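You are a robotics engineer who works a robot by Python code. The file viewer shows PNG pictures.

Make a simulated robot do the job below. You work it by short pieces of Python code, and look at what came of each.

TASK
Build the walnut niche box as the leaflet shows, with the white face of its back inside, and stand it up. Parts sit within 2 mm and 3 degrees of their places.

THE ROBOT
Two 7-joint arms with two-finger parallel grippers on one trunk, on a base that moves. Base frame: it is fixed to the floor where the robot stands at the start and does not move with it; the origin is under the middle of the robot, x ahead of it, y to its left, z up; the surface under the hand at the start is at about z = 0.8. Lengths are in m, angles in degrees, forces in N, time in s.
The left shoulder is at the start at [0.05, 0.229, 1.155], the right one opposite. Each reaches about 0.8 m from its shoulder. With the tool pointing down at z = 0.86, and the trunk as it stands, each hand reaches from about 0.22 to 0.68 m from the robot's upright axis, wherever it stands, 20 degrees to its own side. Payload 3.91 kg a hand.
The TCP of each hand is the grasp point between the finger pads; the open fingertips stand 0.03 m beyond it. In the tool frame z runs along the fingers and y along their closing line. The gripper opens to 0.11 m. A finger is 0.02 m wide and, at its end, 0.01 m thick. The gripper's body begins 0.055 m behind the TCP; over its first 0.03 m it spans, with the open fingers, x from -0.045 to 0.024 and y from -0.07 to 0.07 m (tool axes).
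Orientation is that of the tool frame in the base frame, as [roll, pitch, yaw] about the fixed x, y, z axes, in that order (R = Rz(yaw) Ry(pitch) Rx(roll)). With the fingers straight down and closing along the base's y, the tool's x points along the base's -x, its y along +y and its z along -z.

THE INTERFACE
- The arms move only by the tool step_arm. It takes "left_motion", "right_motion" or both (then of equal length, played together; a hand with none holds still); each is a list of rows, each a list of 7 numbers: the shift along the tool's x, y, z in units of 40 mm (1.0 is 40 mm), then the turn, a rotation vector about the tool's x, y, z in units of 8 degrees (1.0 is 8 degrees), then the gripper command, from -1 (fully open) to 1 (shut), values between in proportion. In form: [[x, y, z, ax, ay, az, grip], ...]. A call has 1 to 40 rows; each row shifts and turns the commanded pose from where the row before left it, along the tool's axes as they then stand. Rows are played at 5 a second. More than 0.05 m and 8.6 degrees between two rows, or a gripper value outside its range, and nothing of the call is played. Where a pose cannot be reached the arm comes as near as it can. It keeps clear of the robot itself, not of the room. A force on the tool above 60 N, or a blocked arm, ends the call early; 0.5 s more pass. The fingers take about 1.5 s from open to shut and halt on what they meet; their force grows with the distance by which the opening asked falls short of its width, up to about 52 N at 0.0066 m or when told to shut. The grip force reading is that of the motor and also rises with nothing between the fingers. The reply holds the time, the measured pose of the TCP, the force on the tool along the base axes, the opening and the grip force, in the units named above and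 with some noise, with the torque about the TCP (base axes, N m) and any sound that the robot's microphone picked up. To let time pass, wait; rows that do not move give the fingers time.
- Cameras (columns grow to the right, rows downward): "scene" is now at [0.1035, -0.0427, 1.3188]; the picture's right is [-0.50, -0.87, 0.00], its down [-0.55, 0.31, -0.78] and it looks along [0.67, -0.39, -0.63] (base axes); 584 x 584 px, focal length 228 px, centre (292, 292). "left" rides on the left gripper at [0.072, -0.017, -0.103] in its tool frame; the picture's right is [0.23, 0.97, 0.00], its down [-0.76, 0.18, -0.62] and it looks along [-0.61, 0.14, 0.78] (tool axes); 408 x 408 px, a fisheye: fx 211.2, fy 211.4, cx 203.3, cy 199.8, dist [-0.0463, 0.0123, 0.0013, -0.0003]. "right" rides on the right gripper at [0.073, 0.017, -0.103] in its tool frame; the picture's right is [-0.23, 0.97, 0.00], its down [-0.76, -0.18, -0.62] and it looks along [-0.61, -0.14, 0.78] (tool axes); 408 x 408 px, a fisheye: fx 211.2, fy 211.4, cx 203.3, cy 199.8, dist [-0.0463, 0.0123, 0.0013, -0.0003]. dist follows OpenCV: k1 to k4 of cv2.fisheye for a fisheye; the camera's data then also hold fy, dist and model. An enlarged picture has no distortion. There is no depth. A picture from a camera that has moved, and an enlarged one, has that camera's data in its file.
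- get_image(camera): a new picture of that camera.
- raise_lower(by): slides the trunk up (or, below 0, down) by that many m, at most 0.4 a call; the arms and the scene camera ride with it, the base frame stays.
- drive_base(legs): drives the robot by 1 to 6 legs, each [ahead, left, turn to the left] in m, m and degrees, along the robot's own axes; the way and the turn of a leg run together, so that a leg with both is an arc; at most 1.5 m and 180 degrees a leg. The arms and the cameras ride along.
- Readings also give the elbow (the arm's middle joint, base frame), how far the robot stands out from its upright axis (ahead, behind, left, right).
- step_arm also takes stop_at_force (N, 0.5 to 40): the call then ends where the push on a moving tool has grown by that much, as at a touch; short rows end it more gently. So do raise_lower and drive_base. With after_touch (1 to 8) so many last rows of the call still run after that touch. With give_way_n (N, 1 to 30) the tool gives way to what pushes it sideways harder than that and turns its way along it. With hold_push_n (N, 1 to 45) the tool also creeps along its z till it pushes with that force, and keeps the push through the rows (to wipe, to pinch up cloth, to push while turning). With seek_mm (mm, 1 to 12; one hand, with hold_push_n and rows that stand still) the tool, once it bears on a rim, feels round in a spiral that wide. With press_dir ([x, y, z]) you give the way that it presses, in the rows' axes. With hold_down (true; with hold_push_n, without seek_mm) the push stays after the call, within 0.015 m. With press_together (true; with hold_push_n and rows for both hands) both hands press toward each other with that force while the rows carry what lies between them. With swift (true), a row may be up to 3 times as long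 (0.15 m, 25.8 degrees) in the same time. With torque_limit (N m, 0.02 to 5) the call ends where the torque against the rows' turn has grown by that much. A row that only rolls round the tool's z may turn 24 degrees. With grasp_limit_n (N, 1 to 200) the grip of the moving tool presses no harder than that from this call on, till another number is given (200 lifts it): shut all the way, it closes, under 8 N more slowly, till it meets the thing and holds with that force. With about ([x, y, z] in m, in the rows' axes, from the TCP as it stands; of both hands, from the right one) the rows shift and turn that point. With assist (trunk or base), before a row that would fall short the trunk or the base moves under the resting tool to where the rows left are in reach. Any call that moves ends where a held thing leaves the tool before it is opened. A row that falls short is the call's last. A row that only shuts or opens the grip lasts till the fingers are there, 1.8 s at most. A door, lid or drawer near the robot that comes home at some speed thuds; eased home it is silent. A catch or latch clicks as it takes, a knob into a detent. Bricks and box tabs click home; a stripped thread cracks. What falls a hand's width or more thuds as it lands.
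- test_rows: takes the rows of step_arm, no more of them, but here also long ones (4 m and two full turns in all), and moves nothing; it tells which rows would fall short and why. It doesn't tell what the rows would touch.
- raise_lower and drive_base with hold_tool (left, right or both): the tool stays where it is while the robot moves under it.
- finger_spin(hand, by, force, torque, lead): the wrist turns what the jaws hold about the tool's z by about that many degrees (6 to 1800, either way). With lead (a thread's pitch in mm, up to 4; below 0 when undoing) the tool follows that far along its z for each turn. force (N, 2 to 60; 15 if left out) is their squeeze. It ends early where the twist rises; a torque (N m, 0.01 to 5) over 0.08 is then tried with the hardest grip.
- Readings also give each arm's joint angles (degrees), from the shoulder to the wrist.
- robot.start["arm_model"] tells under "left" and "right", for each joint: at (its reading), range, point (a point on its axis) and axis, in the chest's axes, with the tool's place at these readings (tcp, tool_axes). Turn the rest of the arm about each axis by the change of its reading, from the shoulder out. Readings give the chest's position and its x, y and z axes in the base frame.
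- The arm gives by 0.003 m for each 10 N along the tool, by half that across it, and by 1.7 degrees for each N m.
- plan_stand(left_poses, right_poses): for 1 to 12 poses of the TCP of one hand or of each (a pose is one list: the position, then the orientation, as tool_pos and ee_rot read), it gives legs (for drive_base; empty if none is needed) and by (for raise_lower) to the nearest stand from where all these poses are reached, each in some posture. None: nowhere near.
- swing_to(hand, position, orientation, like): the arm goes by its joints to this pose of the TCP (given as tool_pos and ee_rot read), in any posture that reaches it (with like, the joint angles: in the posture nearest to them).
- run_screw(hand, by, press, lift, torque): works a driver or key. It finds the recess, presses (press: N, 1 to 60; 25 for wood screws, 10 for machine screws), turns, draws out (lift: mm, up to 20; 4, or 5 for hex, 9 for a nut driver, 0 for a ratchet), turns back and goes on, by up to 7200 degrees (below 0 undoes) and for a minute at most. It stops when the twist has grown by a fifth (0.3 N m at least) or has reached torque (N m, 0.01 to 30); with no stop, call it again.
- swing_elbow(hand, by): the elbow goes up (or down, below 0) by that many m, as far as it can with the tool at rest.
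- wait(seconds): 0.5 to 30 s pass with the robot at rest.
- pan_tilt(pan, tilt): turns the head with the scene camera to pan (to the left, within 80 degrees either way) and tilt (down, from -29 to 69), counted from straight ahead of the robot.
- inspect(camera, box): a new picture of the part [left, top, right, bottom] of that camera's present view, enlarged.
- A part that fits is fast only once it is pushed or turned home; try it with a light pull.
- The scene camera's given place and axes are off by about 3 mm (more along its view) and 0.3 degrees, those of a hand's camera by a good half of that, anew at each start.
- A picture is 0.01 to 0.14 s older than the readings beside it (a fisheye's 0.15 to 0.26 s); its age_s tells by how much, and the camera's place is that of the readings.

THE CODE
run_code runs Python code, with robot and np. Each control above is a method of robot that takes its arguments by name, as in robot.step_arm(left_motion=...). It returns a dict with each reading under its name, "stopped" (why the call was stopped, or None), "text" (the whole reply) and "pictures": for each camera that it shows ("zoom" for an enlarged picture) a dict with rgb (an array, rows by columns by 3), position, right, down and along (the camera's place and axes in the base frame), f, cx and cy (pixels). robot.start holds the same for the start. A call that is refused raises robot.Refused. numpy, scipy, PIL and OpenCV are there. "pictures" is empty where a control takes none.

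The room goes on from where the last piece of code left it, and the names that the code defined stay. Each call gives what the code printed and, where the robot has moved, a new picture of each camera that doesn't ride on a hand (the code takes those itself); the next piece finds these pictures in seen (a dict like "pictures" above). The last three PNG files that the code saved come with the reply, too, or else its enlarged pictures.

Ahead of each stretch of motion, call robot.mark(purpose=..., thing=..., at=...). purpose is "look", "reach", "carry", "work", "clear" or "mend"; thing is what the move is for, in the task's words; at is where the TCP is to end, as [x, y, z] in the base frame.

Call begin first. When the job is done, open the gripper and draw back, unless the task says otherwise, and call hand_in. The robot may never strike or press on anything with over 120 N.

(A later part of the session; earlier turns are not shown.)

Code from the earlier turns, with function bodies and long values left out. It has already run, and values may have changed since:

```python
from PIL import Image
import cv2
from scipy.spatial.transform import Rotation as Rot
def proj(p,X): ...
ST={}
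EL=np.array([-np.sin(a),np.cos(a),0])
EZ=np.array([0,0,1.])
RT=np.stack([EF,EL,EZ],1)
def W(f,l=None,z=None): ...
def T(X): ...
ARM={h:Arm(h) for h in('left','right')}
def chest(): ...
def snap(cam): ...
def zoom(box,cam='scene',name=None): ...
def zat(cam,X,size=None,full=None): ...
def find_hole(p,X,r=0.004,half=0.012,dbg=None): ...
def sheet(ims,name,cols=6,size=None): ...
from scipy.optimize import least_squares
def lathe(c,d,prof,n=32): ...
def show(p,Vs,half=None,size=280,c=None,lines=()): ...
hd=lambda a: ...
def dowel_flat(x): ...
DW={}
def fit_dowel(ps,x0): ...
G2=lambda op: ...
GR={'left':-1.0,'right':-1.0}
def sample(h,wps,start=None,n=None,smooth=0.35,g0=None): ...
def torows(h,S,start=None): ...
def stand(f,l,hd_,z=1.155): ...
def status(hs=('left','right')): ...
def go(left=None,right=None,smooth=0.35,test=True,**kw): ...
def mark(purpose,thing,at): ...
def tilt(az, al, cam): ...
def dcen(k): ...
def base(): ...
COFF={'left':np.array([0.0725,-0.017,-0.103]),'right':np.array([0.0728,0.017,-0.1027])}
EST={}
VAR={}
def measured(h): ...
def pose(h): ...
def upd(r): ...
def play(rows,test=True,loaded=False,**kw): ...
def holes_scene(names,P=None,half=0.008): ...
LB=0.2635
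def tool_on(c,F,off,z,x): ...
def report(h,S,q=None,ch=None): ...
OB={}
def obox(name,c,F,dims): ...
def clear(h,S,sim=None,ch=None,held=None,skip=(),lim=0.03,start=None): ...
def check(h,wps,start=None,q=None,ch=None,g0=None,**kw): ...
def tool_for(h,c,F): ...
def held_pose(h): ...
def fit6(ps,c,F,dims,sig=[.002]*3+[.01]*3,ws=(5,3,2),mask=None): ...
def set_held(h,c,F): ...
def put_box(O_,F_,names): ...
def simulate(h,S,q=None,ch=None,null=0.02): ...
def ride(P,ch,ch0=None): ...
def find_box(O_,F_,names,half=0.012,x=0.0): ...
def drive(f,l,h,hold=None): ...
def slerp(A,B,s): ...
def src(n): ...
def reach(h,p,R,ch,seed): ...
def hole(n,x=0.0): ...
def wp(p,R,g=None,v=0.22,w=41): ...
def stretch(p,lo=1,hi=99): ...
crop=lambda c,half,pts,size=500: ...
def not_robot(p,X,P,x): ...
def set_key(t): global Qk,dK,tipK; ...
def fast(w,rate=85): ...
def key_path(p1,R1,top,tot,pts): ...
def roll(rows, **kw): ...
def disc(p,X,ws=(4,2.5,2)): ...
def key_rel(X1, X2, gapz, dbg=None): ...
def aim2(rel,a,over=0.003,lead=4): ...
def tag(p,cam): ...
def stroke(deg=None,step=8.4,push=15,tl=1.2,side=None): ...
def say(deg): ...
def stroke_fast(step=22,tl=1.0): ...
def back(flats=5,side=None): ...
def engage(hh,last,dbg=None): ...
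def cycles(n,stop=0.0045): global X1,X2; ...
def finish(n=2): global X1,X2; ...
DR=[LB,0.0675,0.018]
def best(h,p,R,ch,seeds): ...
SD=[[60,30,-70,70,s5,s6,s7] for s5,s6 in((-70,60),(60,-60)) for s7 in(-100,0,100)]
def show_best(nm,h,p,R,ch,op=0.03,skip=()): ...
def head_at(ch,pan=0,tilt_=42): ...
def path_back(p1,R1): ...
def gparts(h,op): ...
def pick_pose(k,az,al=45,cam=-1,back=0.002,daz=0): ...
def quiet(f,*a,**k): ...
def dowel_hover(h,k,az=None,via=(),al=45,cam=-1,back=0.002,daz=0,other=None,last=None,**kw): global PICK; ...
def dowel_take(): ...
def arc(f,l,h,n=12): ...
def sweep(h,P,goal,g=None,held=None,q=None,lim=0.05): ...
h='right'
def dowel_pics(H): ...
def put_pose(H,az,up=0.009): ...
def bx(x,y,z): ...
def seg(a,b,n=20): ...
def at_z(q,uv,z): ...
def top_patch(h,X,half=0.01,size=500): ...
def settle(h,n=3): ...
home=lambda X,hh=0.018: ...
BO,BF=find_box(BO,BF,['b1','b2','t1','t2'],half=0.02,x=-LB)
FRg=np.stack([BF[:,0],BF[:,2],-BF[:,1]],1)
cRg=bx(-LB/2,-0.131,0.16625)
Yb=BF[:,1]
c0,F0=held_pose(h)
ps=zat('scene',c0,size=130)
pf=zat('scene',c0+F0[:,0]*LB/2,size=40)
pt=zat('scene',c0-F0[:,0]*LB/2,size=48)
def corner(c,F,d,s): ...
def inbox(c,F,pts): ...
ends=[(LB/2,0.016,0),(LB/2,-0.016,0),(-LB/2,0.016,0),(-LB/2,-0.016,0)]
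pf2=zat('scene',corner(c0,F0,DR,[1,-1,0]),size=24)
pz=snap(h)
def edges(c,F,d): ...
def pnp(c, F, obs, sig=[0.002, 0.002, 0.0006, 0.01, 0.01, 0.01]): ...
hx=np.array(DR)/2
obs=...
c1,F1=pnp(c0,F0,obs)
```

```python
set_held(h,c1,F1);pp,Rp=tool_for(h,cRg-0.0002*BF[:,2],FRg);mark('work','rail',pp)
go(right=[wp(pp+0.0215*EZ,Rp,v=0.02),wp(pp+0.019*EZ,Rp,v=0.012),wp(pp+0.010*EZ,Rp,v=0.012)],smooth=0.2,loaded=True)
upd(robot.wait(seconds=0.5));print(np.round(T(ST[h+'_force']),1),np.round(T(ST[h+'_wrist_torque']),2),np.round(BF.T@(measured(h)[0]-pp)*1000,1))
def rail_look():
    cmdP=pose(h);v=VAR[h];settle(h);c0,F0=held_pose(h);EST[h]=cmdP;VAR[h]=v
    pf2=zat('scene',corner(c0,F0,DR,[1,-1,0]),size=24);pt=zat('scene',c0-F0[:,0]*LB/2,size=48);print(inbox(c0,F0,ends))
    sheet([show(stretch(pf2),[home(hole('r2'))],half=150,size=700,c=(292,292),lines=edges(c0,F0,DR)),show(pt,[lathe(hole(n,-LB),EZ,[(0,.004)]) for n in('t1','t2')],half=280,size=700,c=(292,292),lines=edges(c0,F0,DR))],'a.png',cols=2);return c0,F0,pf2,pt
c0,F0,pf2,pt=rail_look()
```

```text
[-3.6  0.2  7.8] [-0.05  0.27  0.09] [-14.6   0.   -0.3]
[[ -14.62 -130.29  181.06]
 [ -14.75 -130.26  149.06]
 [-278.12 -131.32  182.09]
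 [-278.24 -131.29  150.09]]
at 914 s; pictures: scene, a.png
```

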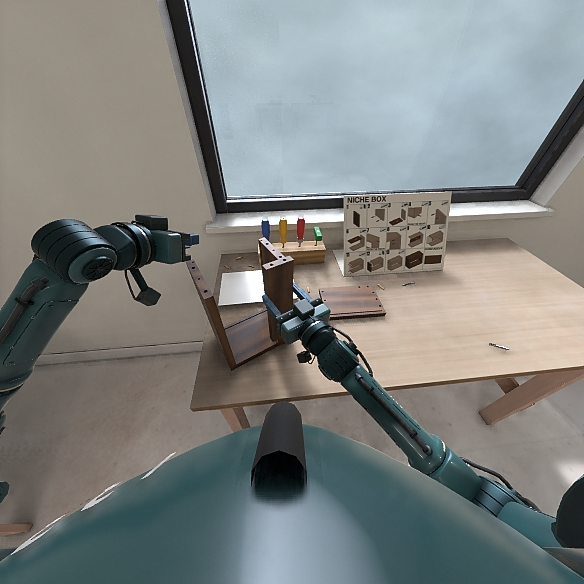

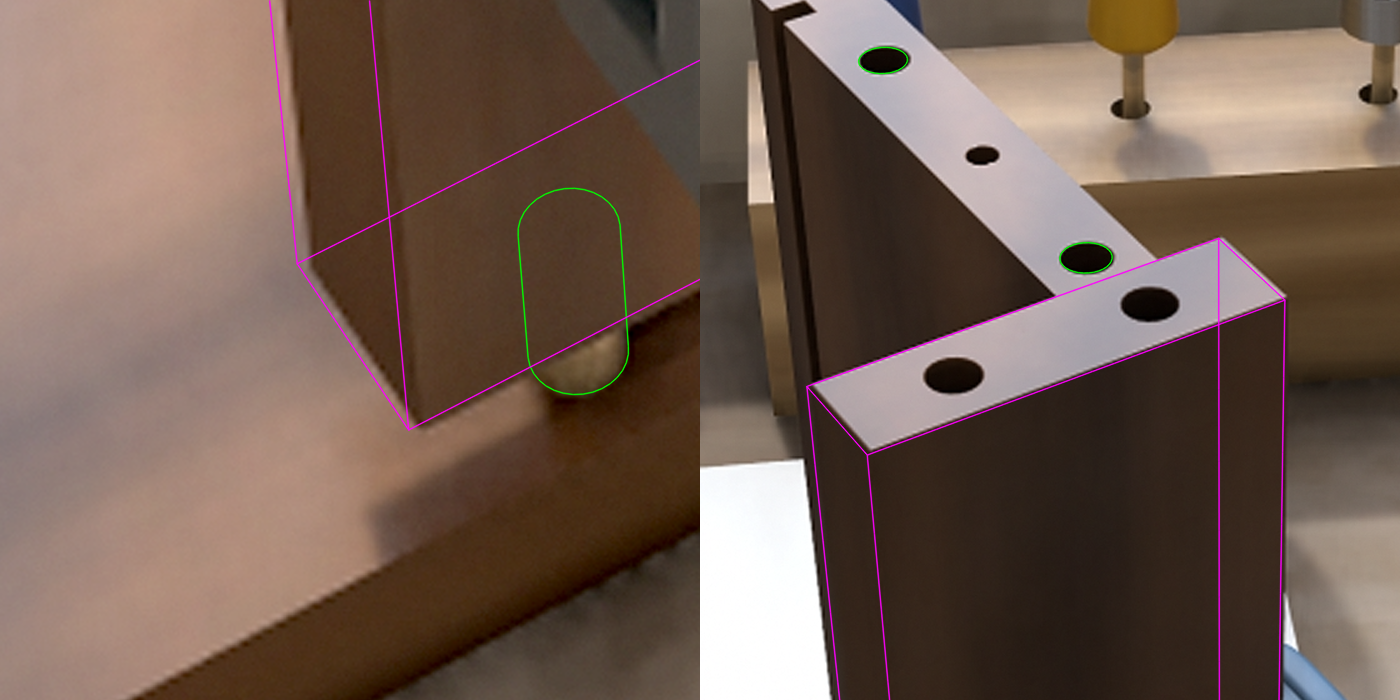

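```python
pl,Rl=pose('left');put_box(BO,BF,['A','bot','top']);obox('xrail',cRg+0.012*EZ,FRg,DR)
for az,al in((-50,45),(-55,40),(-45,50),(-60,45),(-50,35)):
    R=tilt(az,al,-1);pT=bx(-LB,-0.131,0.16625)-R@[0.01,0,0.03]
    w=[wp(pl*0.4+0.6*pT+0.045*EZ,slerp(Rl,R,0.7)),wp(pT+0.03*EZ,R),wp(pT+0.012*EZ,R,v=0.08),wp(pT-0.03*EZ,R)]
    print(az,al);S=sample('left',w);s=report('left',S);clear('left',S[:-3]+[(pT,R,1.0)],None,lim=0.04)
```

```text
-50 45
left n 9 err 0.0 margin 16 elbow z min 1.05 q end [52, 28, -48, 113, 49, -78, 19]
left clear: finger-xrail -7@6, finger-xtop 13@6
-55 40
left n 10 err 0.0 margin 17 elbow z min 1.05 q end [56, 28, -49, 109, 57, -80, 13]
left clear: finger-xrail -7@7, finger-xtop 11@7
-45 50
left n 8 err 0.0 margin 16 elbow z min 1.05 q end [47, 28, -47, 117, 41, -76, 24]
left clear: finger-xrail -7@5, finger-xtop 14@5
-60 45
left n 10 err 0.0 margin 17 elbow z min 1.05 q end [53, 30, -46, 110, 59, -74, 6]
left clear: finger-xrail -6@7, finger-xtop 12@7, camera-xbot 34@7
-50 35
left n 10 err 0.0 margin 17 elbow z min 1.05 q end [60, 25, -52, 107, 55, -86, 20]
left clear: finger-xrail -7@7, finger-xtop 11@7
at 914 s; pictures: none, as the robot has not moved
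```

```python
RL=tilt(-55,40,-1);pT=bx(-LB,-0.131,0.16625)-RL@[0.01,0,0.03];pr,Rr=pose('right')
mark('work','rail',pT)
go(left=[wp(pl*0.4+0.6*pT+0.05*EZ,slerp(Rl,RL,0.7)),wp(pT+0.035*EZ,RL),wp(pT+0.018*EZ,RL,v=0.06)],right=[wp(pr-0.011*EZ-0.003*Yb,Rr,v=0.008)],loaded=True)
upd(robot.wait(seconds=0.5));settle('left')
def both_state():
    o=[]
    for k,pI in(('left',pT),('right',pp)):
        F=BF.T@np.array(ST[k+'_force']);m=BF.T@(measured(k)[0]-pI);o.append((F,m));print(k[0],'F',np.round(F,1),'at',np.round(m*1000,1),end=' | ')
    print(ST['stopped']);return o
both_state()
cT=bx(-LB-0.012,-0.131,0.166);q=zat('scene',cT,size=60);pl_,Rl_=pose('left')
Image.fromarray(show(q,[pl_+V@Rl_.T for V in gparts('left',0.0)[:2]],half=292,size=700,c=(292,292))).save('a.png')
```

```text
l F [0.7 0.4 0.3] at [-19.9   0.    0.5] | r F [-18.3   1.2   1.2] at [-11.4  -2.2  -0.7] | None
at 918 s; pictures: scene, a.png
```

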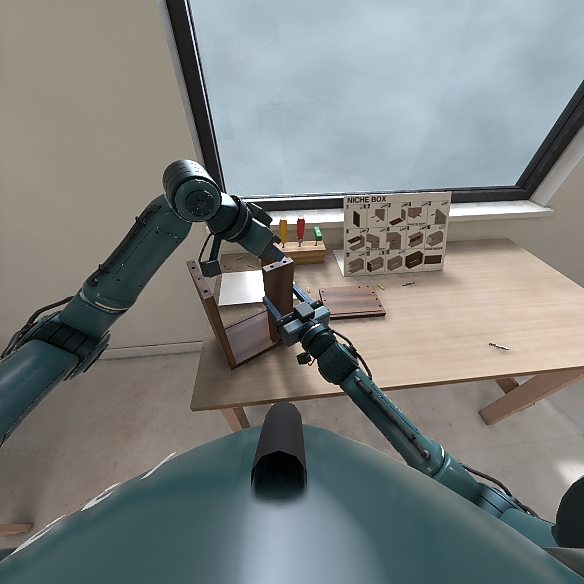

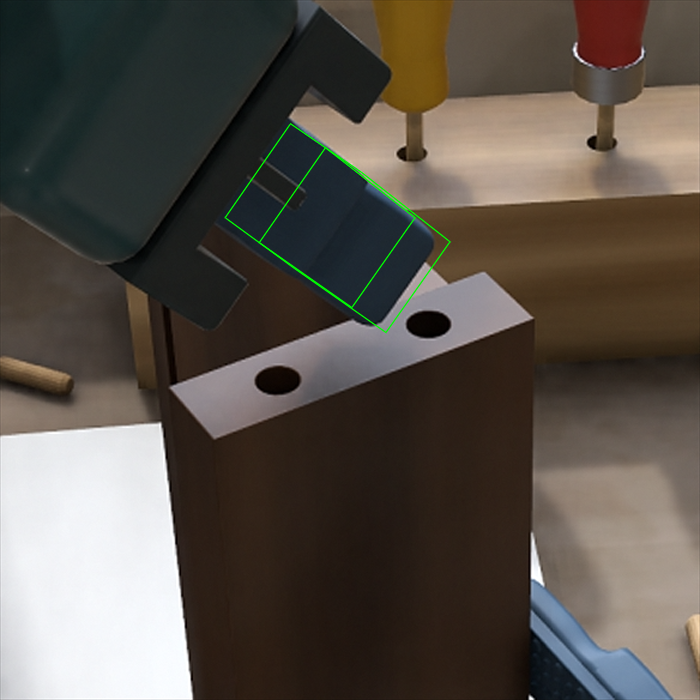

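```python
def nudge2(vl,vr,n=3,**kw):
    return play({k:[list(map(float,pose(k)[1].T@v/n/0.04))+[0,0,0,GR[k]]]*n for k,v in(('left',vl),('right',vr))},test=False,loaded=True,**kw)
hl=hd(-55)
nudge2(-0.027*EZ-0.002*hl,-0.008*EZ-0.001*Yb,n=6);o=both_state()
for i in range(5):
    (Fl,ml),(Fr,mr)=o
    if ST['stopped'] or mr[0]>-0.0005 and -Fl[0]>45: break
    dl=float(np.clip((53+Fl[0])*0.00055,-0.002,0.010));dr=float(np.clip((36+Fr[0])*0.0007,-0.002,0.007))
    vl=BF@np.array([dl,Fl[1]*0.0002,Fl[2]*0.0002]);vr=BF@np.array([dr,Fr[1]*0.0002,Fr[2]*0.0002])
    nudge2(vl,vr,n=3);o=both_state()
```

```text
l F [-23.6  -1.6   2.7] at [-5.6  0.1 -2.4] | r F [-21.1   5.1   1.6] at [-6.1 -2.7 -1.5] | None
l F [-34.3   1.5   2.2] at [-2.6 -2.1 -2. ] | r F [-24.6   1.5   1.4] at [-2.5 -3.1 -1.4] | None
l F [-44.1   0.6   0.4] at [ 0.4 -2.1 -1.3] | r F [-29.1   3.3   1.7] at [ 1.6 -3.4 -1.4] | None
l F [-50.9   1.4   0.9] at [ 1.5 -2.3 -1.7] | r F [-34.2   1.9   2.3] at [ 1.9 -4.  -1.3] | None
at 922 s; pictures: scene
```

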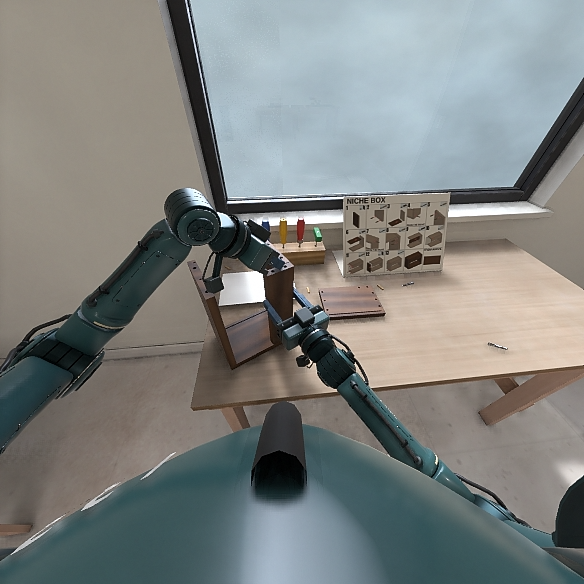

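```python
pf2=zat('scene',corner(cRg,FRg,DR,[1,-1,0]),size=24);pt=zat('scene',cRg-FRg[:,0]*LB/2,size=48)
sheet([show(stretch(pf2),[],half=150,size=700,c=(292,292)),show(stretch(pf2),[],half=150,size=700,c=(292,292),lines=edges(cRg,FRg,DR)),show(pt,[lathe(hole(n,-LB),EZ,[(0,.004)]) for n in('t1','t2','r1','r2')],half=280,size=700,c=(292,292))],'a.png',cols=3)
```

```text
at 922 s; pictures: none, as the robot has not moved
```

View /workdir/runs/start0/a.png

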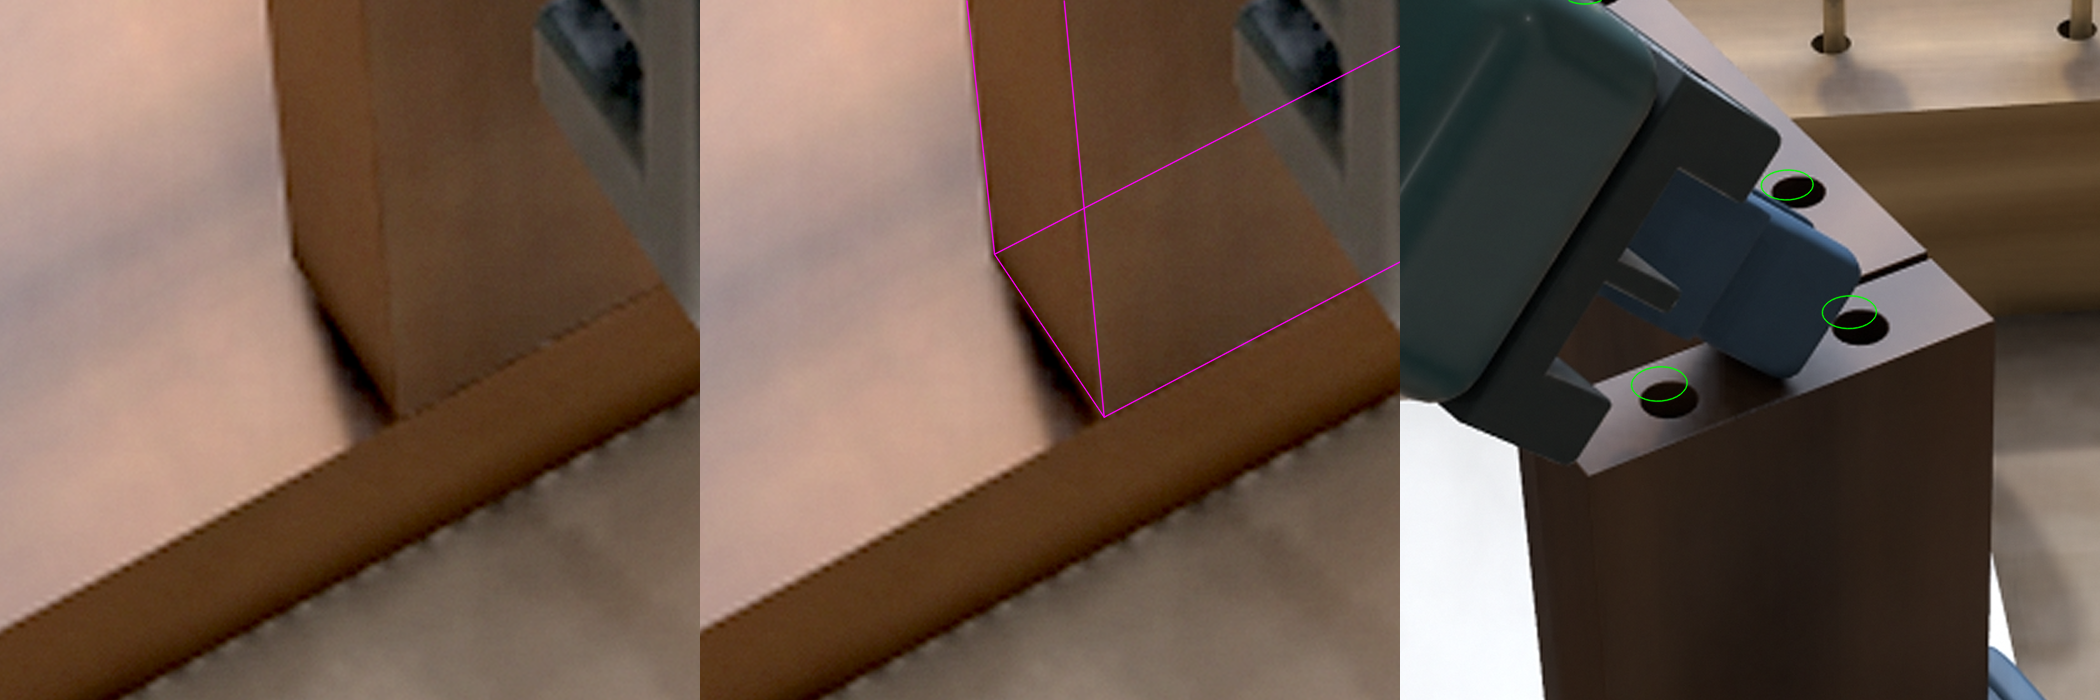

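```python
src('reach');print(ARM['left'].rng, SD if 'SD' in globals() else None)
cK=OB['back'][0].copy();uK=-OB['back'][1][:,1];FK=np.stack([uK,np.cross(EZ,uK),EZ],1)   # X: from the gripped end to the far end, N: white face
DK=[0.281,0.1798,0.003];print(np.round(T(cK),4),np.round(RT.T@FK,3))
FKg=np.stack([BF[:,0],np.cross(-BF[:,1],BF[:,0]),-BF[:,1]],1);cKg=bx(0.008-0.1405,-0.0105,0.1);print(np.round(RT.T@FKg,3))
def back_grip(c,F,ang,cam,yo=0.035,deep=0.003):
    # tool in the panel's plane, ang degrees off the long axis, from the near corner; cam=+1: camera on the free side of the short edge
    z=np.array([np.cos(np.radians(ang)),np.sin(np.radians(ang)),0]);x=cam*np.array([-z[1],z[0],0])
    return tool_on(c,F,[-DK[0]/2+deep,-DK[1]/2+yo,0],z,x)
for ang in(45,60):
    P=back_grip(cK+0.05*EL,FK,ang,1);Q=back_grip(cKg,FKg,ang,1);print(np.round(T(P[0]),3),np.round(RT.T@P[1],2).T.tolist(),np.round(T(Q[0]),3),np.round(RT.T@Q[1],2).T.tolist())
A=ARM['left'];pc,Rc,Pj,Ax=A.fk(np.array(ST['left_joint angles'],float));print(np.round(np.linalg.norm(Pj-pc,axis=1),3),np.linalg.norm(Pj[3]-Pj[1]),np.linalg.norm(Pj[5]-Pj[3]))
```

```text
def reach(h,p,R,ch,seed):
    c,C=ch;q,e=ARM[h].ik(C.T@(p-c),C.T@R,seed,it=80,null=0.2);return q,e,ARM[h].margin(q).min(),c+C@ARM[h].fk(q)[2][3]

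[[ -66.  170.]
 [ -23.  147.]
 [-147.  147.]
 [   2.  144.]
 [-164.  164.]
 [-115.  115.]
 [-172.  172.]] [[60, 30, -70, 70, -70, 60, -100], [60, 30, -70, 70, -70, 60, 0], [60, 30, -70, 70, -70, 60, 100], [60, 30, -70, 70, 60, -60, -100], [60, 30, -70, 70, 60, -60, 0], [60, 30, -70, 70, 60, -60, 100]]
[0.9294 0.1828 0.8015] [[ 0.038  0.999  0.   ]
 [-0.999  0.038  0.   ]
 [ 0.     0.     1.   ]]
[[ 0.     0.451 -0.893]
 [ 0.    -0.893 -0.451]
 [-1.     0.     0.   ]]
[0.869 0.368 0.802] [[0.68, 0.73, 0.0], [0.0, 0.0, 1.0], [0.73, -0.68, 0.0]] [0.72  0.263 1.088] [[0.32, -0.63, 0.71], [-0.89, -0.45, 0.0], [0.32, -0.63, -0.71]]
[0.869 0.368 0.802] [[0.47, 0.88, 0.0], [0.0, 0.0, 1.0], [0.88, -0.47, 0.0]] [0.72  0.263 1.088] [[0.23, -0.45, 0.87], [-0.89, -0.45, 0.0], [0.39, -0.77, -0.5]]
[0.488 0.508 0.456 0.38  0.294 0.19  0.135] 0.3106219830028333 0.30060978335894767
at 922 s; pictures: none, as the robot has not moved
```

```python
import itertools,time
SL=[[40,30,-50,90,50,-70,0],[40,30,-50,90,-70,-40,80],[40,30,-50,90,50,-70,-100],[40,30,-50,90,50,-70,100],[40,60,-20,90,-60,60,0],[40,60,-20,90,0,60,100],[40,60,-20,90,0,60,-100]]
def tdist(f,l): return np.hypot(max(0.5-f,0),max(l-0.34,0))
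def chain(h,Ps,ch,seeds,n=5):
    out=[]
    for sd in seeds:
        q,e,m,el=reach(h,*Ps[0],ch,sd)
        if e>0.001 or any(np.abs(q-o[2]).max()<25 for o in out): continue
        S=[(a[0]+(b[0]-a[0])*t,slerp(a[1],b[1],t),0) for a,b in zip(Ps[:-1],Ps[1:]) for t in np.linspace(0,1,n+1)[1:]]
        s=simulate(h,S,q,ch,null=0.1);out.append((min(m,s['margin']) if s['err']<0.001 else -s['err']*1000,s,q))
    return max(out,key=lambda o:o[0]) if out else (-999,None,None)
t0=time.time();res=[]
for (f,l,hh),z,ang,cam in itertools.product([(0.5,0.59,-75),(0.45,0.6,-50),(0.38,0.58,-40),(0.3,0.5,-20),(0.55,0.66,-70)],(1.2,1.27),(60,),(1,-1)):
    ch=stand(f,l,hh,z);P=back_grip(cK+0.05*EL,FK,ang,cam);Q=back_grip(cKg,FKg,ang,cam);Qh=(Q[0]+0.275*EZ,Q[1])
    mid=(P[0]+0.3*EZ+0.06*EL,slerp(P[1],Q[1],0.5))
    m,s,q=chain('left',[P,mid,Qh,Q],ch,SL,n=4)
    print((f,l,hh),z,ang,cam,round(m),None if s is None else (np.round(q).astype(int).tolist(),np.round(s['q'][7]).astype(int).tolist(),np.round(s['q'][-1]).astype(int).tolist()))
print(time.time()-t0)
```

```text
(0.5, 0.59, -75) 1.2 60 1 -520 ([-22, 19, -32, 99, -89, -83, 19], [-66, -23, -147, 144, -134, -28, -172], [18, -1, -42, 144, -40, -115, -157])
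(0.5, 0.59, -75) 1.2 60 -1 -481 ([-18, 24, -39, 99, -84, -89, -160], [-14, 147, 71, 122, -84, 85, -88], [-66, 147, 68, 144, -135, 108, -49])
(0.5, 0.59, -75) 1.27 60 1 -352 ([-16, 16, -36, 81, -89, -85, 32], [67, -23, -21, 138, -53, -115, -172], [5, 9, -44, 144, -39, -100, -143])
(0.5, 0.59, -75) 1.27 60 -1 -498 ([-12, 20, -43, 81, -83, -90, -148], [-19, 147, 69, 133, -91, 83, -76], [-66, 147, 53, 144, -146, 108, -37])
(0.45, 0.6, -50) 1.2 60 1 -118 ([6, 20, -56, 86, -78, -75, 17], [114, 16, -62, 107, 63, -102, -109], [99, 19, -101, 129, 32, -89, -77])
(0.45, 0.6, -50) 1.2 60 -1 -145 ([-5, 9, -36, 86, 86, 59, 16], [79, -23, -17, 108, 164, 115, -171], [26, -7, -44, 129, 162, 100, -156])
(0.45, 0.6, -50) 1.27 60 1 -79 ([10, 14, -61, 66, -81, -76, 32], [103, 16, -63, 117, 53, -105, -105], [85, 19, -104, 126, 17, -90, -79])
(0.45, 0.6, -50) 1.27 60 -1 -93 ([-1, 5, -37, 66, 77, 61, 32], [64, -23, -26, 117, 164, 115, -169], [18, 1, -48, 126, 160, 88, -149])
(0.38, 0.58, -40) 1.2 60 1 4 ([18, 21, -64, 78, -72, -66, 22], [113, 19, -65, 102, 65, -88, -119], [91, 24, -94, 124, 28, -76, -94])
(0.38, 0.58, -40) 1.2 60 -1 -204 ([35, 25, -90, 78, -54, -81, -150], [144, 22, -101, 102, -93, 59, -112], [110, 20, -112, 124, -148, 66, -77])
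(0.38, 0.58, -40) 1.27 60 1 5 ([20, 14, -67, 57, -79, -66, 38], [104, 20, -67, 112, 57, -88, -114], [79, 24, -97, 121, 15, -75, -94])
(0.38, 0.58, -40) 1.27 60 -1 -125 ([9, 5, -39, 57, 74, 52, 39], [62, -23, -19, 113, 164, 115, -172], [12, -10, -34, 121, 164, 78, -172])
(0.3, 0.5, -20) 1.2 60 1 24 ([31, 15, -71, 63, -78, -47, 35], [132, 20, -92, 94, 92, -51, -135], [100, 22, -103, 115, 34, -48, -101])
(0.3, 0.5, -20) 1.2 60 -1 13 ([9, -10, -12, 63, 18, 17, 66], [102, 11, -53, 94, 66, -81, 38], [75, 22, -78, 115, 34, -61, 55])
(0.3, 0.5, -20) 1.27 60 1 24 ([32, 3, -76, 34, -91, -51, 58], [130, 21, -100, 104, 81, -43, -123], [90, 21, -107, 112, 20, -47, -97])
(0.3, 0.5, -20) 1.27 60 -1 15 ([20, -8, -17, 34, 18, 36, 73], [92, 13, -56, 104, 58, -79, 42], [64, 22, -80, 112, 23, -56, 54])
(0.55, 0.66, -70) 1.2 60 1 -206 ([-6, 9, -42, 87, -89, -85, 14], [79, -23, -19, 106, -39, -115, -172], [27, -10, -47, 126, -36, -109, -148])
(0.55, 0.66, -70) 1.2 60 -1 -208 ([-10, 5, -36, 87, 86, 79, 14], [79, -23, -19, 106, 141, 115, -172], [24, -12, -46, 126, 141, 107, -151])
(0.55, 0.66, -70) 1.27 60 1 -133 ([-7, -1, -31, 67, 78, 77, -151], [62, -23, -27, 115, -42, -115, -172], [20, -2, -51, 123, -36, -99, -137])
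(0.55, 0.66, -70) 1.27 60 -1 -133 ([-5, 1, -35, 67, 82, 80, 28], [62, -23, -27, 115, 138, 115, -172], [16, -5, -49, 123, 141, 96, -142])
36.24788522720337
at 922 s; pictures: none, as the robot has not moved
```

```python
put_box(BO,BF,['A','bot','top','rail']);OB.pop('d_r1',None);OB.pop('d_r2',None)
C1=(0.31,0.5,-22);zt=chest()[0][2];print(zt);chC1=stand(*C1,z=zt);ch0=stand(*base()[0],base()[1],z=zt)
pr,Rr=measured('right');pl,Rl=measured('left')
for f,l,z,az,al in[(0.60,-0.06,1.17,0,55),(0.60,-0.10,1.15,0,60),(0.58,-0.10,1.15,10,60),(0.62,-0.05,1.15,-10,65)]:
    Pa=(W(f,l,z),tilt(az,al,-1));P=ride(Pa,ch0,chC1);print((f,l,z,az,al),np.round(T(P[0]),3))
    w=[wp(pr-0.03*Yb,Rr,v=0.08),wp(pr-0.05*Yb+0.25*(P[0]-pr),slerp(Rr,P[1],0.25)),wp(*P)]
    s=check('right',w,start=(pr,Rr),g0=G2(0.085));sweep('right',P,C1,G2(0.03))
    cp=Pa[0]+Pa[1]@COFF['right'];Rc=np.array([[-0.23,0.97,0],[-0.76,-0.18,-0.62],[-0.61,-0.14,0.78]])
    for X in(bx(-LB,-.0105,.01),bx(-LB,-.0105,.19)):
        d=Rc@Pa[1].T@(X-cp);th=np.arccos(d[2]/np.linalg.norm(d));print('   px',np.round(204+211*th*d[:2]/np.linalg.norm(d[:2])),round(np.linalg.norm(d),2))
sweep('left',(pl+0.06*EZ,Rl),C1,1.0)
```

```text
1.233
(0.6, -0.06, 1.17, 0, 55) [ 0.598 -0.331  1.17 ]
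right n 14 err 0.0 margin 11 elbow z min 0.93 q end [17, 102, -17, 110, 110, -31, -11]
right clear: finger-xrail 9@0, finger-xtop 14@0
right clear: all > 50
   px [420. 101.] 0.42
   px [327. 116.] 0.37
(0.6, -0.1, 1.15, 0, 60) [ 0.609 -0.37   1.15 ]
right n 15 err 0.0 margin 14 elbow z min 0.93 q end [-9, 126, -21, 103, 39, 20, 73]
right clear: finger-xrail 9@0, finger-xtop 14@0
right clear: all > 50
   px [436. 107.] 0.44
   px [348. 116.] 0.38
(0.58, -0.1, 1.15, 10, 60) [ 0.59  -0.375  1.15 ]
right n 15 err 0.4 margin 14 elbow z min 0.93 q end [-2, 117, -23, 98, 10, 31, 89]
right clear: finger-xrail 9@0, finger-xtop 14@0
right clear: all > 50
   px [397. 115.] 0.47
   px [316. 124.] 0.41
(0.62, -0.05, 1.15, -10, 65) [ 0.614 -0.316  1.15 ]
right n 14 err 0.0 margin 12 elbow z min 0.93 q end [2, 108, -15, 118, 42, -13, 62]
right clear: finger-xrail 9@0, finger-xtop 14@0
right clear: all > 50
   px [465.  94.] 0.37
   px [355. 100.] 0.32
left clear: all > 50
at 922 s; pictures: none, as the robot has not moved
```

```python
for f,l,z,az,al in[(0.64,-0.03,1.0,-5,65),(0.66,-0.04,1.05,0,60),(0.66,-0.04,0.98,0,55),(0.64,-0.02,1.0,-15,65),(0.68,-0.05,1.10,5,60)]:
    Pa=(W(f,l,z),tilt(az,al,-1));P=ride(Pa,ch0,chC1);print((f,l,z,az,al),np.round(T(P[0]),3))
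    w=[wp(pr-0.03*Yb,Rr,v=0.08),wp(pr-0.06*Yb+0.3*(P[0]-pr),slerp(Rr,P[1],0.25)),wp(*P)]
    s=check('right',w,start=(pr,Rr),g0=G2(0.085));sweep('right',P,C1,G2(0.03))
```

```text
(0.64, -0.03, 1.0, -5, 65) [ 0.628 -0.291  1.   ]
right n 13 err 0.0 margin 21 elbow z min 0.93 q end [15, 79, -37, 110, 28, -13, 47]
right clear: finger-xrail 9@0, finger-xtop 14@0
right clear: all > 50
(0.66, -0.04, 1.05, 0, 60) [ 0.65  -0.295  1.05 ]
right n 13 err 0.0 margin 19 elbow z min 0.93 q end [46, 81, -58, 106, 76, -21, 5]
right clear: finger-xrail 9@0, finger-xtop 14@0
right clear: all > 50
(0.66, -0.04, 0.98, 0, 55) [ 0.65  -0.295  0.98 ]
right n 13 err 0.0 margin 23 elbow z min 0.93 q end [50, 77, -70, 101, 72, -18, 7]
right clear: finger-xrail 9@0, finger-xtop 14@0
right clear: all > 50
(0.64, -0.02, 1.0, -15, 65) [ 0.625 -0.282  1.   ]
right n 12 err 0.0 margin 19 elbow z min 0.93 q end [1, 68, -18, 116, 18, -31, 50]
right clear: finger-xrail 9@0, finger-xtop 15@0
right clear: all > 50
(0.68, -0.05, 1.1, 5, 60) [ 0.672 -0.299  1.1  ]
right n 13 err 0.0 margin 19 elbow z min 0.93 q end [60, 79, -63, 100, 96, -30, -14]
right clear: finger-xrail 9@0, finger-xtop 14@0
right clear: all > 50
at 922 s; pictures: none, as the robot has not moved
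```

```python
Pa=(W(0.64,-0.02,1.0),tilt(-12,65,-1));P=ride(Pa,ch0,chC1)
mark('clear','rail',P[0])
go(left=[wp(pT+0.006*EZ,RL,v=0.05)],right=[wp(pp-0.001*Yb,Rp,v=0.04)],smooth=0.2,loaded=True);both_state()
pr,Rr=pose('right');pl,Rl=pose('left')
SR=sample('right',[wp(pr-0.03*Yb,Rr,v=0.1),wp(pr-0.06*Yb+0.3*(P[0]-pr),slerp(Rr,P[1],0.25)),wp(*P,G2(0.05))],g0=G2(0.086))
SLf=sample('left',[wp(pl+0.05*EZ-0.03*hl,slerp(Rl,tilt(-45,42,-1),0.5),v=0.1),wp(pl+0.055*EZ-0.10*hl,tilt(-45,42,-1),G2(0.065))],n=len(SR))
r=play({'right':[[0,0,0,0,0,0,G2(0.086)]]+torows('right',SR),'left':[[0,0,0,0,0,0,1.0]]+torows('left',SLf)},loaded=True);print(r['stopped']);settle('left');settle('right');status()
BO,BF=find_box(BO,BF,['b1','b2','t1','t2','r1','r2'],half=0.012,x=-LB);put_box(BO,BF,['A','bot','top','rail'])
G={n:hole(n,-LB) for n in('b1','b2','t1','t2','r1','r2')};o=holes_scene(list(G),G,0.008)
for n in o: print(n,np.round(BF.T@(o[n]-G[n])*1000,2))
cRg=bx(-LB/2,-0.131,0.16625);pf2=zat('scene',bx(0,-0.14,0.166),size=40);pt=zat('scene',bx(-LB,-0.1,0.17),size=60)
sheet([show(stretch(pf2),[],half=292,size=700,c=(292,292)),show(pt,[],half=292,size=700,c=(292,292))],'a.png',cols=2)
```

```text
l F [-0.4 -0.1 -0.1] at [-4.1  0.6  0.4] | r F [ 5.1  1.  -2.2] at [ 1.1 -0.8 -1.4] | None
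None
left T [ 603.5  191.9 1171.3] z [ 0.469 -0.474 -0.745] x [-0.528  0.526 -0.667] F [ 0.2  0.2 -0.4] M [-0.01 -0.04 -0.01] w 0.065 gf 0.1 q [56, 34, -31, 128, 63, -100, 26] el [0.47 0.49 1.1 ]
right T [ 623.8 -278.4  998.4] z [ 0.905  0.067 -0.419] x [-0.418 -0.03  -0.908] F [0.5 0.6 0.7] M [0.   0.   0.03] w 0.0494 gf 0.0 q [-2, 69, -16, 116, 21, -27, 48] el [ 0.17 -0.4   1.12]
box seen ['b1', 'b2', 't1', 't2', 'r1', 'r2'] err 0.27 O [708.9 308.  818. ] turn -0.05
b1 [ 0.   -0.04 -0.13]
b2 [ 0.  -0.1 -0.1]
t1 [0.   0.11 0.27]
t2 [ 0.   -0.04  0.27]
r1 [ 0.    0.04 -0.14]
r2 [ 0.    0.02 -0.16]
at 929 s; pictures: scene, a.png
```

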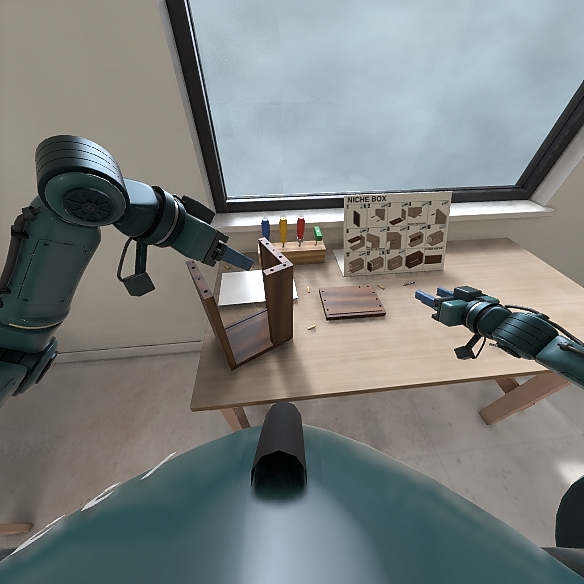

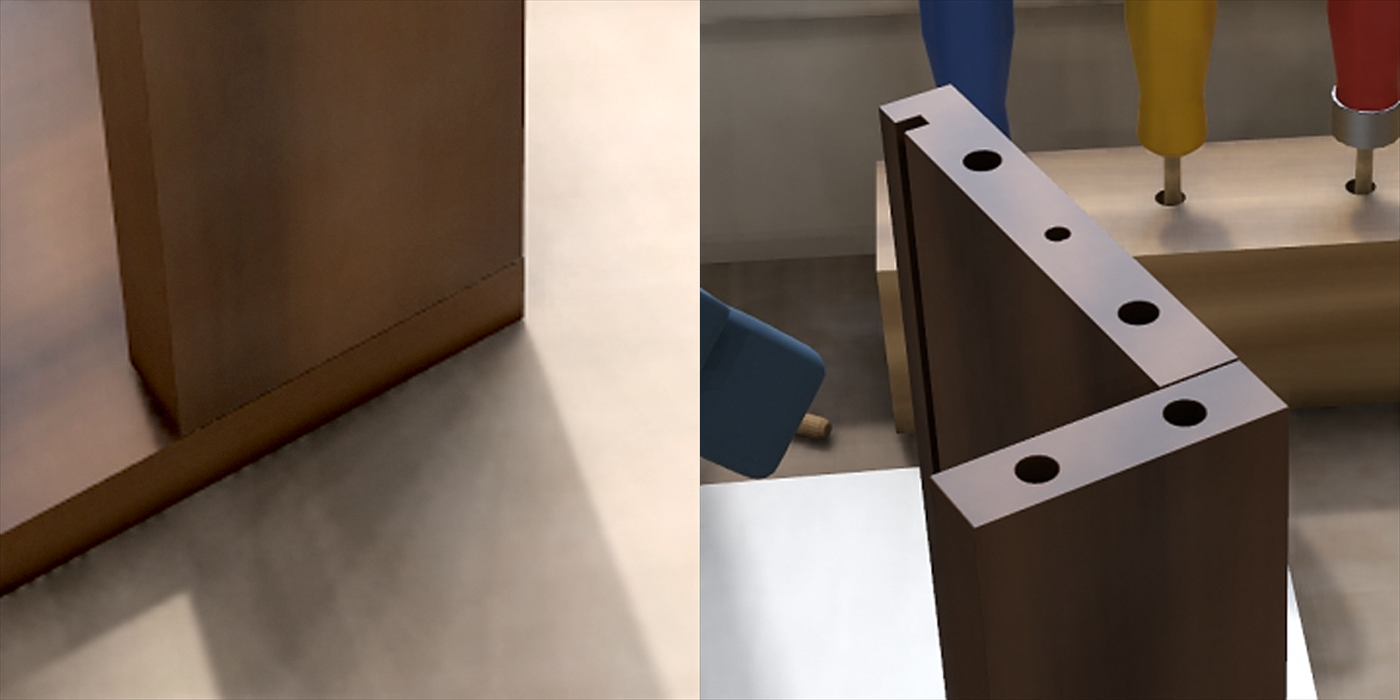

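```python
sweep('left',pose('left'),C1);sweep('right',pose('right'),C1)
Pl=ride(pose('left'),chC1,stand(*base()[0],base()[1],z=zt));print(np.round(T(Pl[0]),3))
mark('reach','back',Pl[0]);r=drive(*C1);print(r['stopped']);status()
p=snap('scene');Image.fromarray(cv2.resize(p['rgb'],(1168,1168),interpolation=cv2.INTER_CUBIC)).save('s.png')
```

```text
left clear: all > 50
right clear: finger-xrail 48@11
[0.754 0.44  1.171]
>>  stops so far: 1 | stopped in leg 1: the robot was blocked (the scanner: something stands in the base's way); the commanded pose is now the measured one
base [0.2642 0.4207] -18.8 out [0.539, 0.295, 0.465, 0.589]
stopped in leg 1: the robot was blocked (the scanner: something stands in the base's way); the commanded pose is now the measured one
left T [ 714.4  384.9 1170.2] z [ 0.345 -0.571 -0.745] x [-0.389  0.636 -0.667] F [-0.7 -0.4  0.3] M [-0.03  0.04 -0.01] w 0.065 gf 0.1 q [56, 34, -31, 128, 63, -100, 26] el [0.66 0.7  1.1 ]
right T [624.2 -78.5 997.8] z [ 0.896 -0.144 -0.421] x [-0.415  0.07  -0.907] F [-0.8  0.4 -0.5] M [ 0.01 -0.    0.01] w 0.0494 gf 0.0 q [-2, 70, -16, 116, 21, -27, 49] el [ 0.16 -0.09  1.12]
at 937 s; pictures: scene, s.png
```

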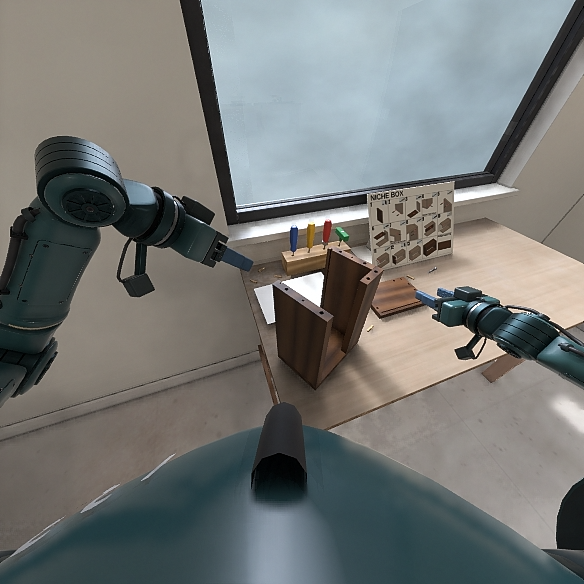

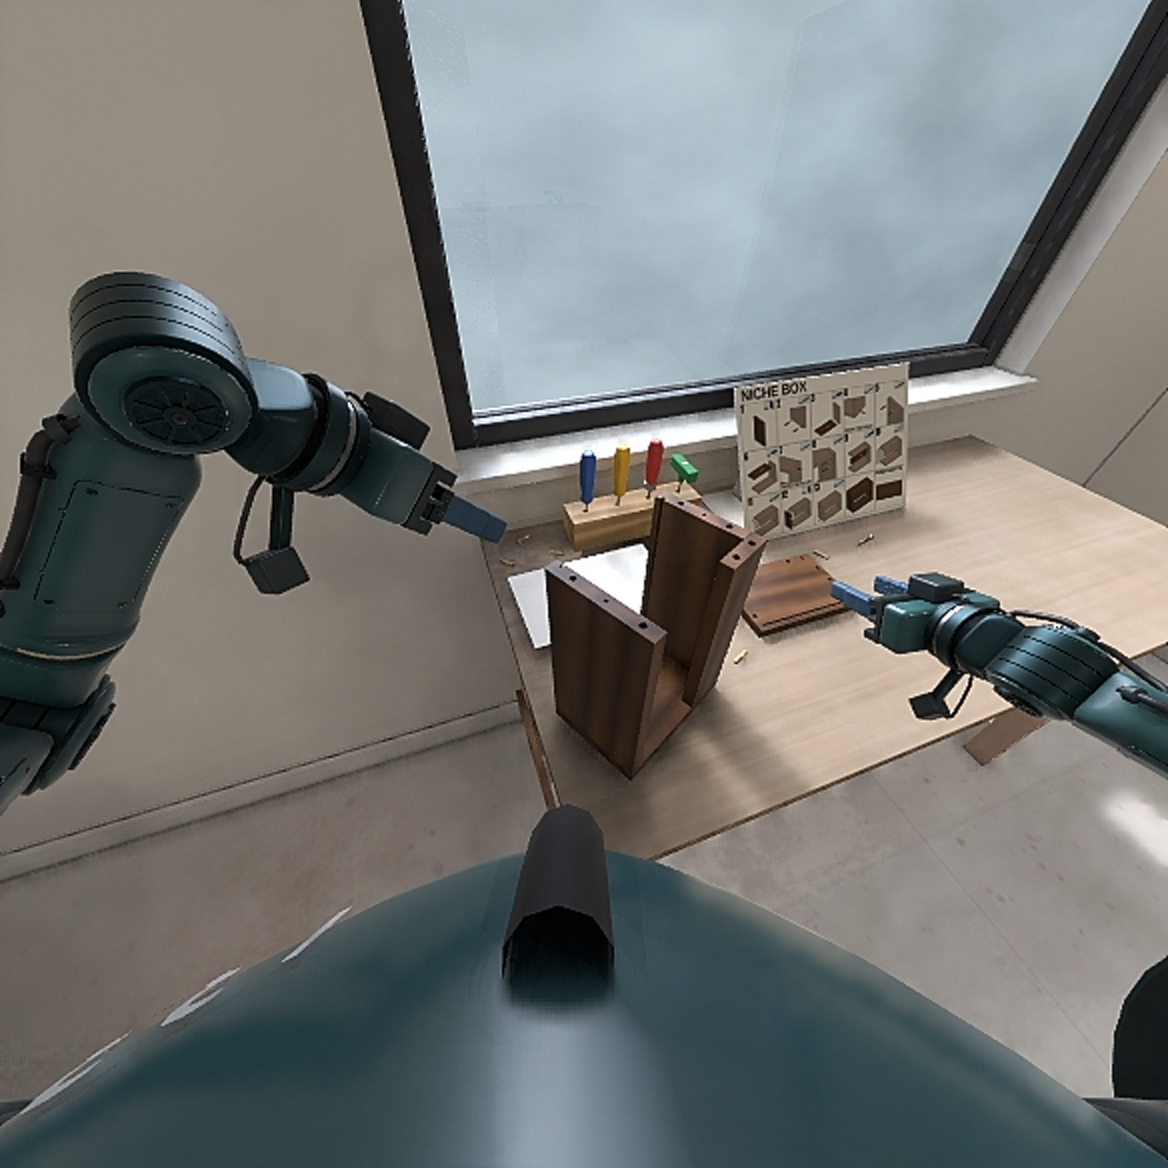

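```python
print(r['text'][:1500])
full=snap('scene')
q=zoom([460,335,540,400],'scene');q2=zoom([235,320,315,420],'scene')
sheet([q['rgb'],q2['rgb']],'a.png',cols=2,size=700)
print(np.round(T(at_z(full,(487,381),0.0)),3),np.round(T(at_z(full,(481,374),0.0)),3),np.round(T(at_z(full,(260,346),0.0)),3))
```

```text
time_s: 936.5
left_tool_pos: [0.8095, 0.0475, 1.1702]
left_ee_rot: [-179.7, 41.8, 96.7]
left_force: [-0.8, -0.1, 0.3]
left_wrist_torque: [-0.01, 0.05, -0.01]
left_grip_width: 0.065
left_grip_force: 0.1
left_joint angles: [55.8, 34.2, -31.4, 128.2, 62.7, -99.5, 26.5]
left_elbow: [0.8922, 0.3616, 1.0974]
right_tool_pos: [0.5333, -0.3338, 0.9975]
right_ee_rot: [179.7, 65.1, 145.6]
right_force: [-0.6, 0.7, -0.5]
right_wrist_torque: [0.01, -0.01, 0.01]
right_grip_width: 0.0494
right_grip_force: 0.0
right_joint angles: [-1.8, 69.5, -15.8, 115.8, 20.7, -26.8, 48.6]
right_elbow: [0.1039, -0.1469, 1.1196]
trunk travel left (down, up): [-0.452, 0.051]
robot x, y, heading: [0.4168, 0.2703, -43.7]
stands out: [0.539, 0.295, 0.465, 0.589]
chest position: [0.418, 0.2711, 1.2327]
chest axes: [[0.7191, -0.6949, 0.0], [0.6949, 0.7191, 0.0], [0.0, 0.0, 1.0]]
head pan, tilt: [0.0, 44.1]
stops so far: 1
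stopped in leg 1: the robot was blocked (the scanner: something stands in the base's way); the commanded pose is now the measured one
[ 0.572 -0.985  0.   ] [ 0.619 -0.99   0.   ] [ 1.287  0.3   -0.   ]
at 937 s; pictures: a.png
```

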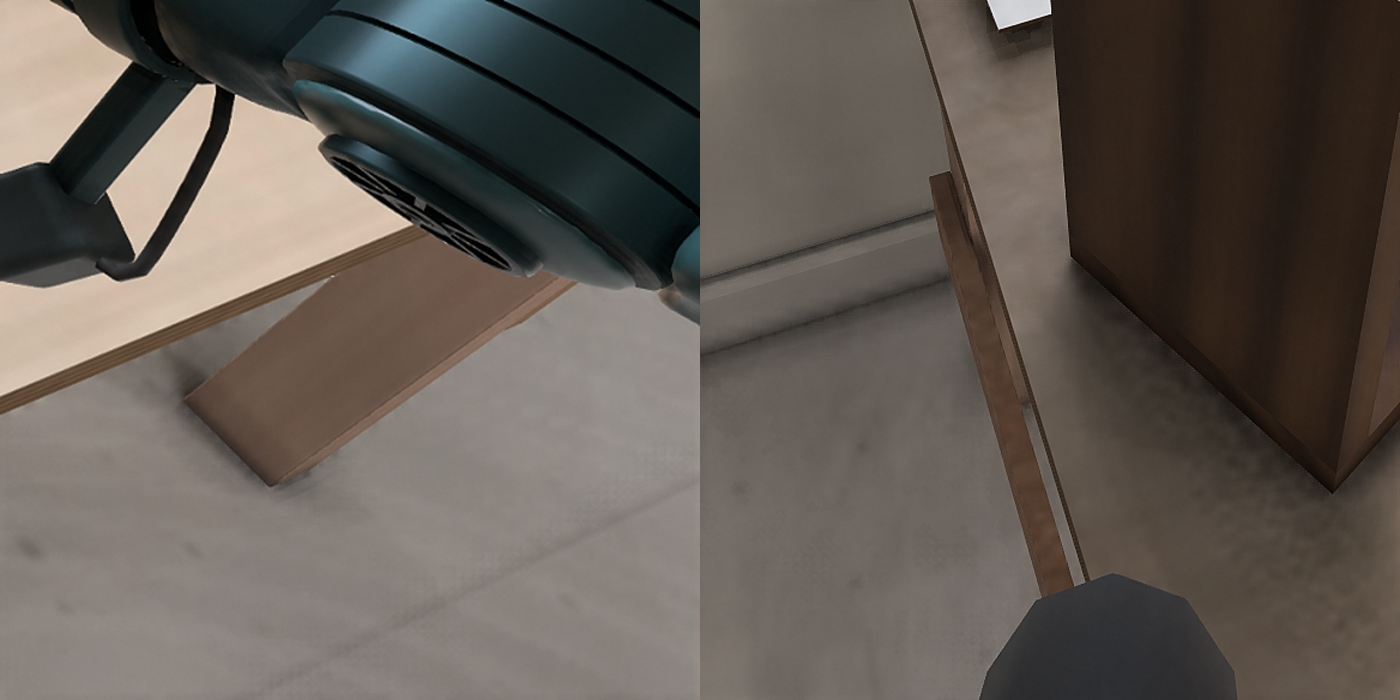

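```python
print(robot.start['stands out'] if 'stands out' in robot.start else None)
obox('leg',W(0.83,0.295,0.39),RT,[0.58,0.06,0.78])
BO,BF=find_box(BO,BF,['b1','b2','t1','t2','r1','r2'],half=0.012,x=-LB);put_box(BO,BF,['A','bot','top','rail'])
FKg=np.stack([BF[:,0],np.cross(-BF[:,1],BF[:,0]),-BF[:,1]],1);cKg=bx(0.008-0.1405,-0.0105,0.1)
q=zat('scene',W(0.93,0.29,0.8),size=80);TE=[seg(W(0.7,0.34,0.8),W(1.15,0.34,0.8))]
Image.fromarray(show(q,[],half=292,size=900,c=(292,292),lines=edges(cK,FK,DK)+TE)).save('a.png')
print(OB['table'][2],T(OB['table'][0]))
```

```text
[0.415, 0.295, 0.336, 0.561]
box seen ['b1', 'b2', 't1', 't2', 'r1', 'r2'] err 0.27 O [708.1 308.1 818. ] turn 0.03
[0.328  0.695  0.0125] [ 0.827  -0.355   0.7875]
at 937 s; pictures: a.png
```

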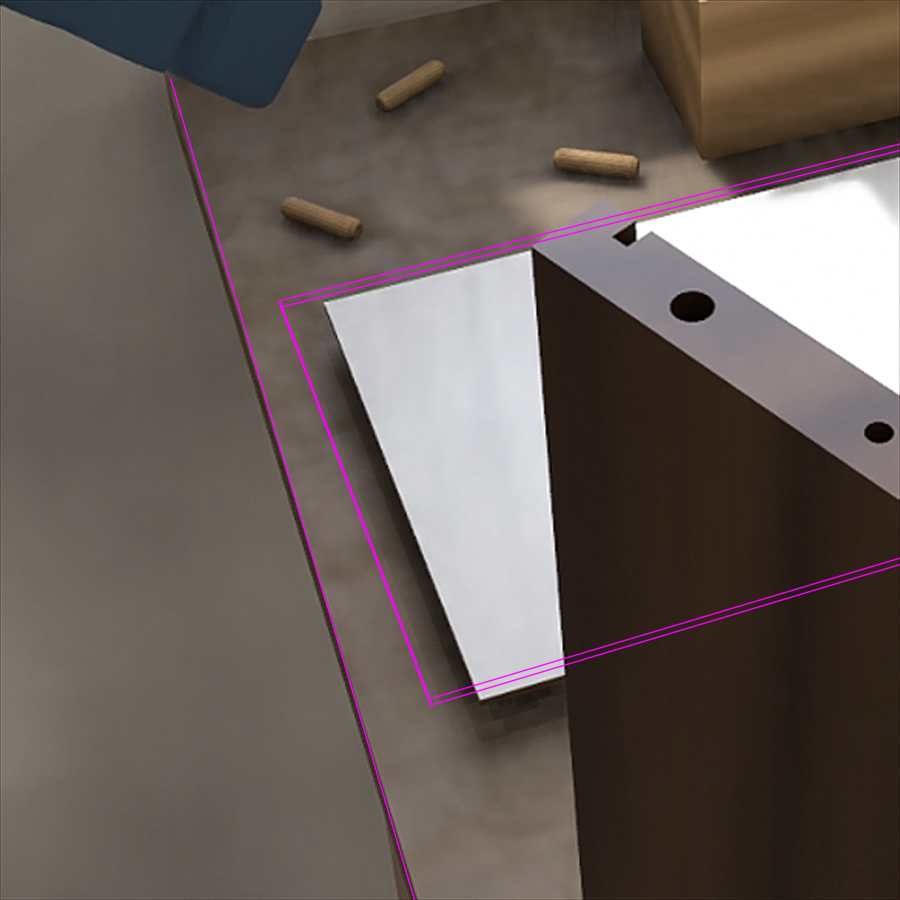

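```python
for uv in((479,699),(325,303),(565,675),(531,250)): print(np.round(T(at_z(q,crop((292,292),292,[uv],900)[0],0.803)),4))
print(np.round(T(q['position']),3),[np.round(T(at_z(q,crop((292,292),292,[uv],900)[0],0.8)),4) for uv in((415,895),(172,80))])
dbg=[]
for k in (1,2,3):
    qq=zat('scene',dcen(k),size=40);x,e=fit_dowel([qq],DW[k]);print(k,np.round((x-DW[k])*[1000,1000,1],2));DW[k]=x;dbg.append(show(qq,[dowel_flat(x)]))
sheet(dbg,'b.png',cols=3)
q3=zat('scene',W(0.95,0.15,0.8),size=120);Image.fromarray(show(q3,[],half=292,size=900,c=(292,292),lines=edges(cK,FK,DK)+TE)).save('a.png')
print([np.round(T(corner(cK,FK,DK,[i,j,1])),3) for i in(-1,1) for j in(-1,1)])
```

```text
[0.8297 0.3063 0.803 ]
[1.0081 0.3123 0.803 ]
[0.83   0.2805 0.803 ]
[1.0111 0.24   0.803 ]
[0.371 0.384 1.389] [array([0.7731, 0.3394, 0.8   ]), array([1.1486, 0.3395, 0.8   ])]
1 [-1.65  0.21 -0.35]
2 [-1.71  0.24  0.25]
3 [-1.63  0.21  0.2 ]
[array([0.834, 0.32 , 0.803]), array([1.014, 0.327, 0.803]), array([0.845, 0.039, 0.803]), array([1.025, 0.046, 0.803])]
at 937 s; pictures: b.png, a.png
```

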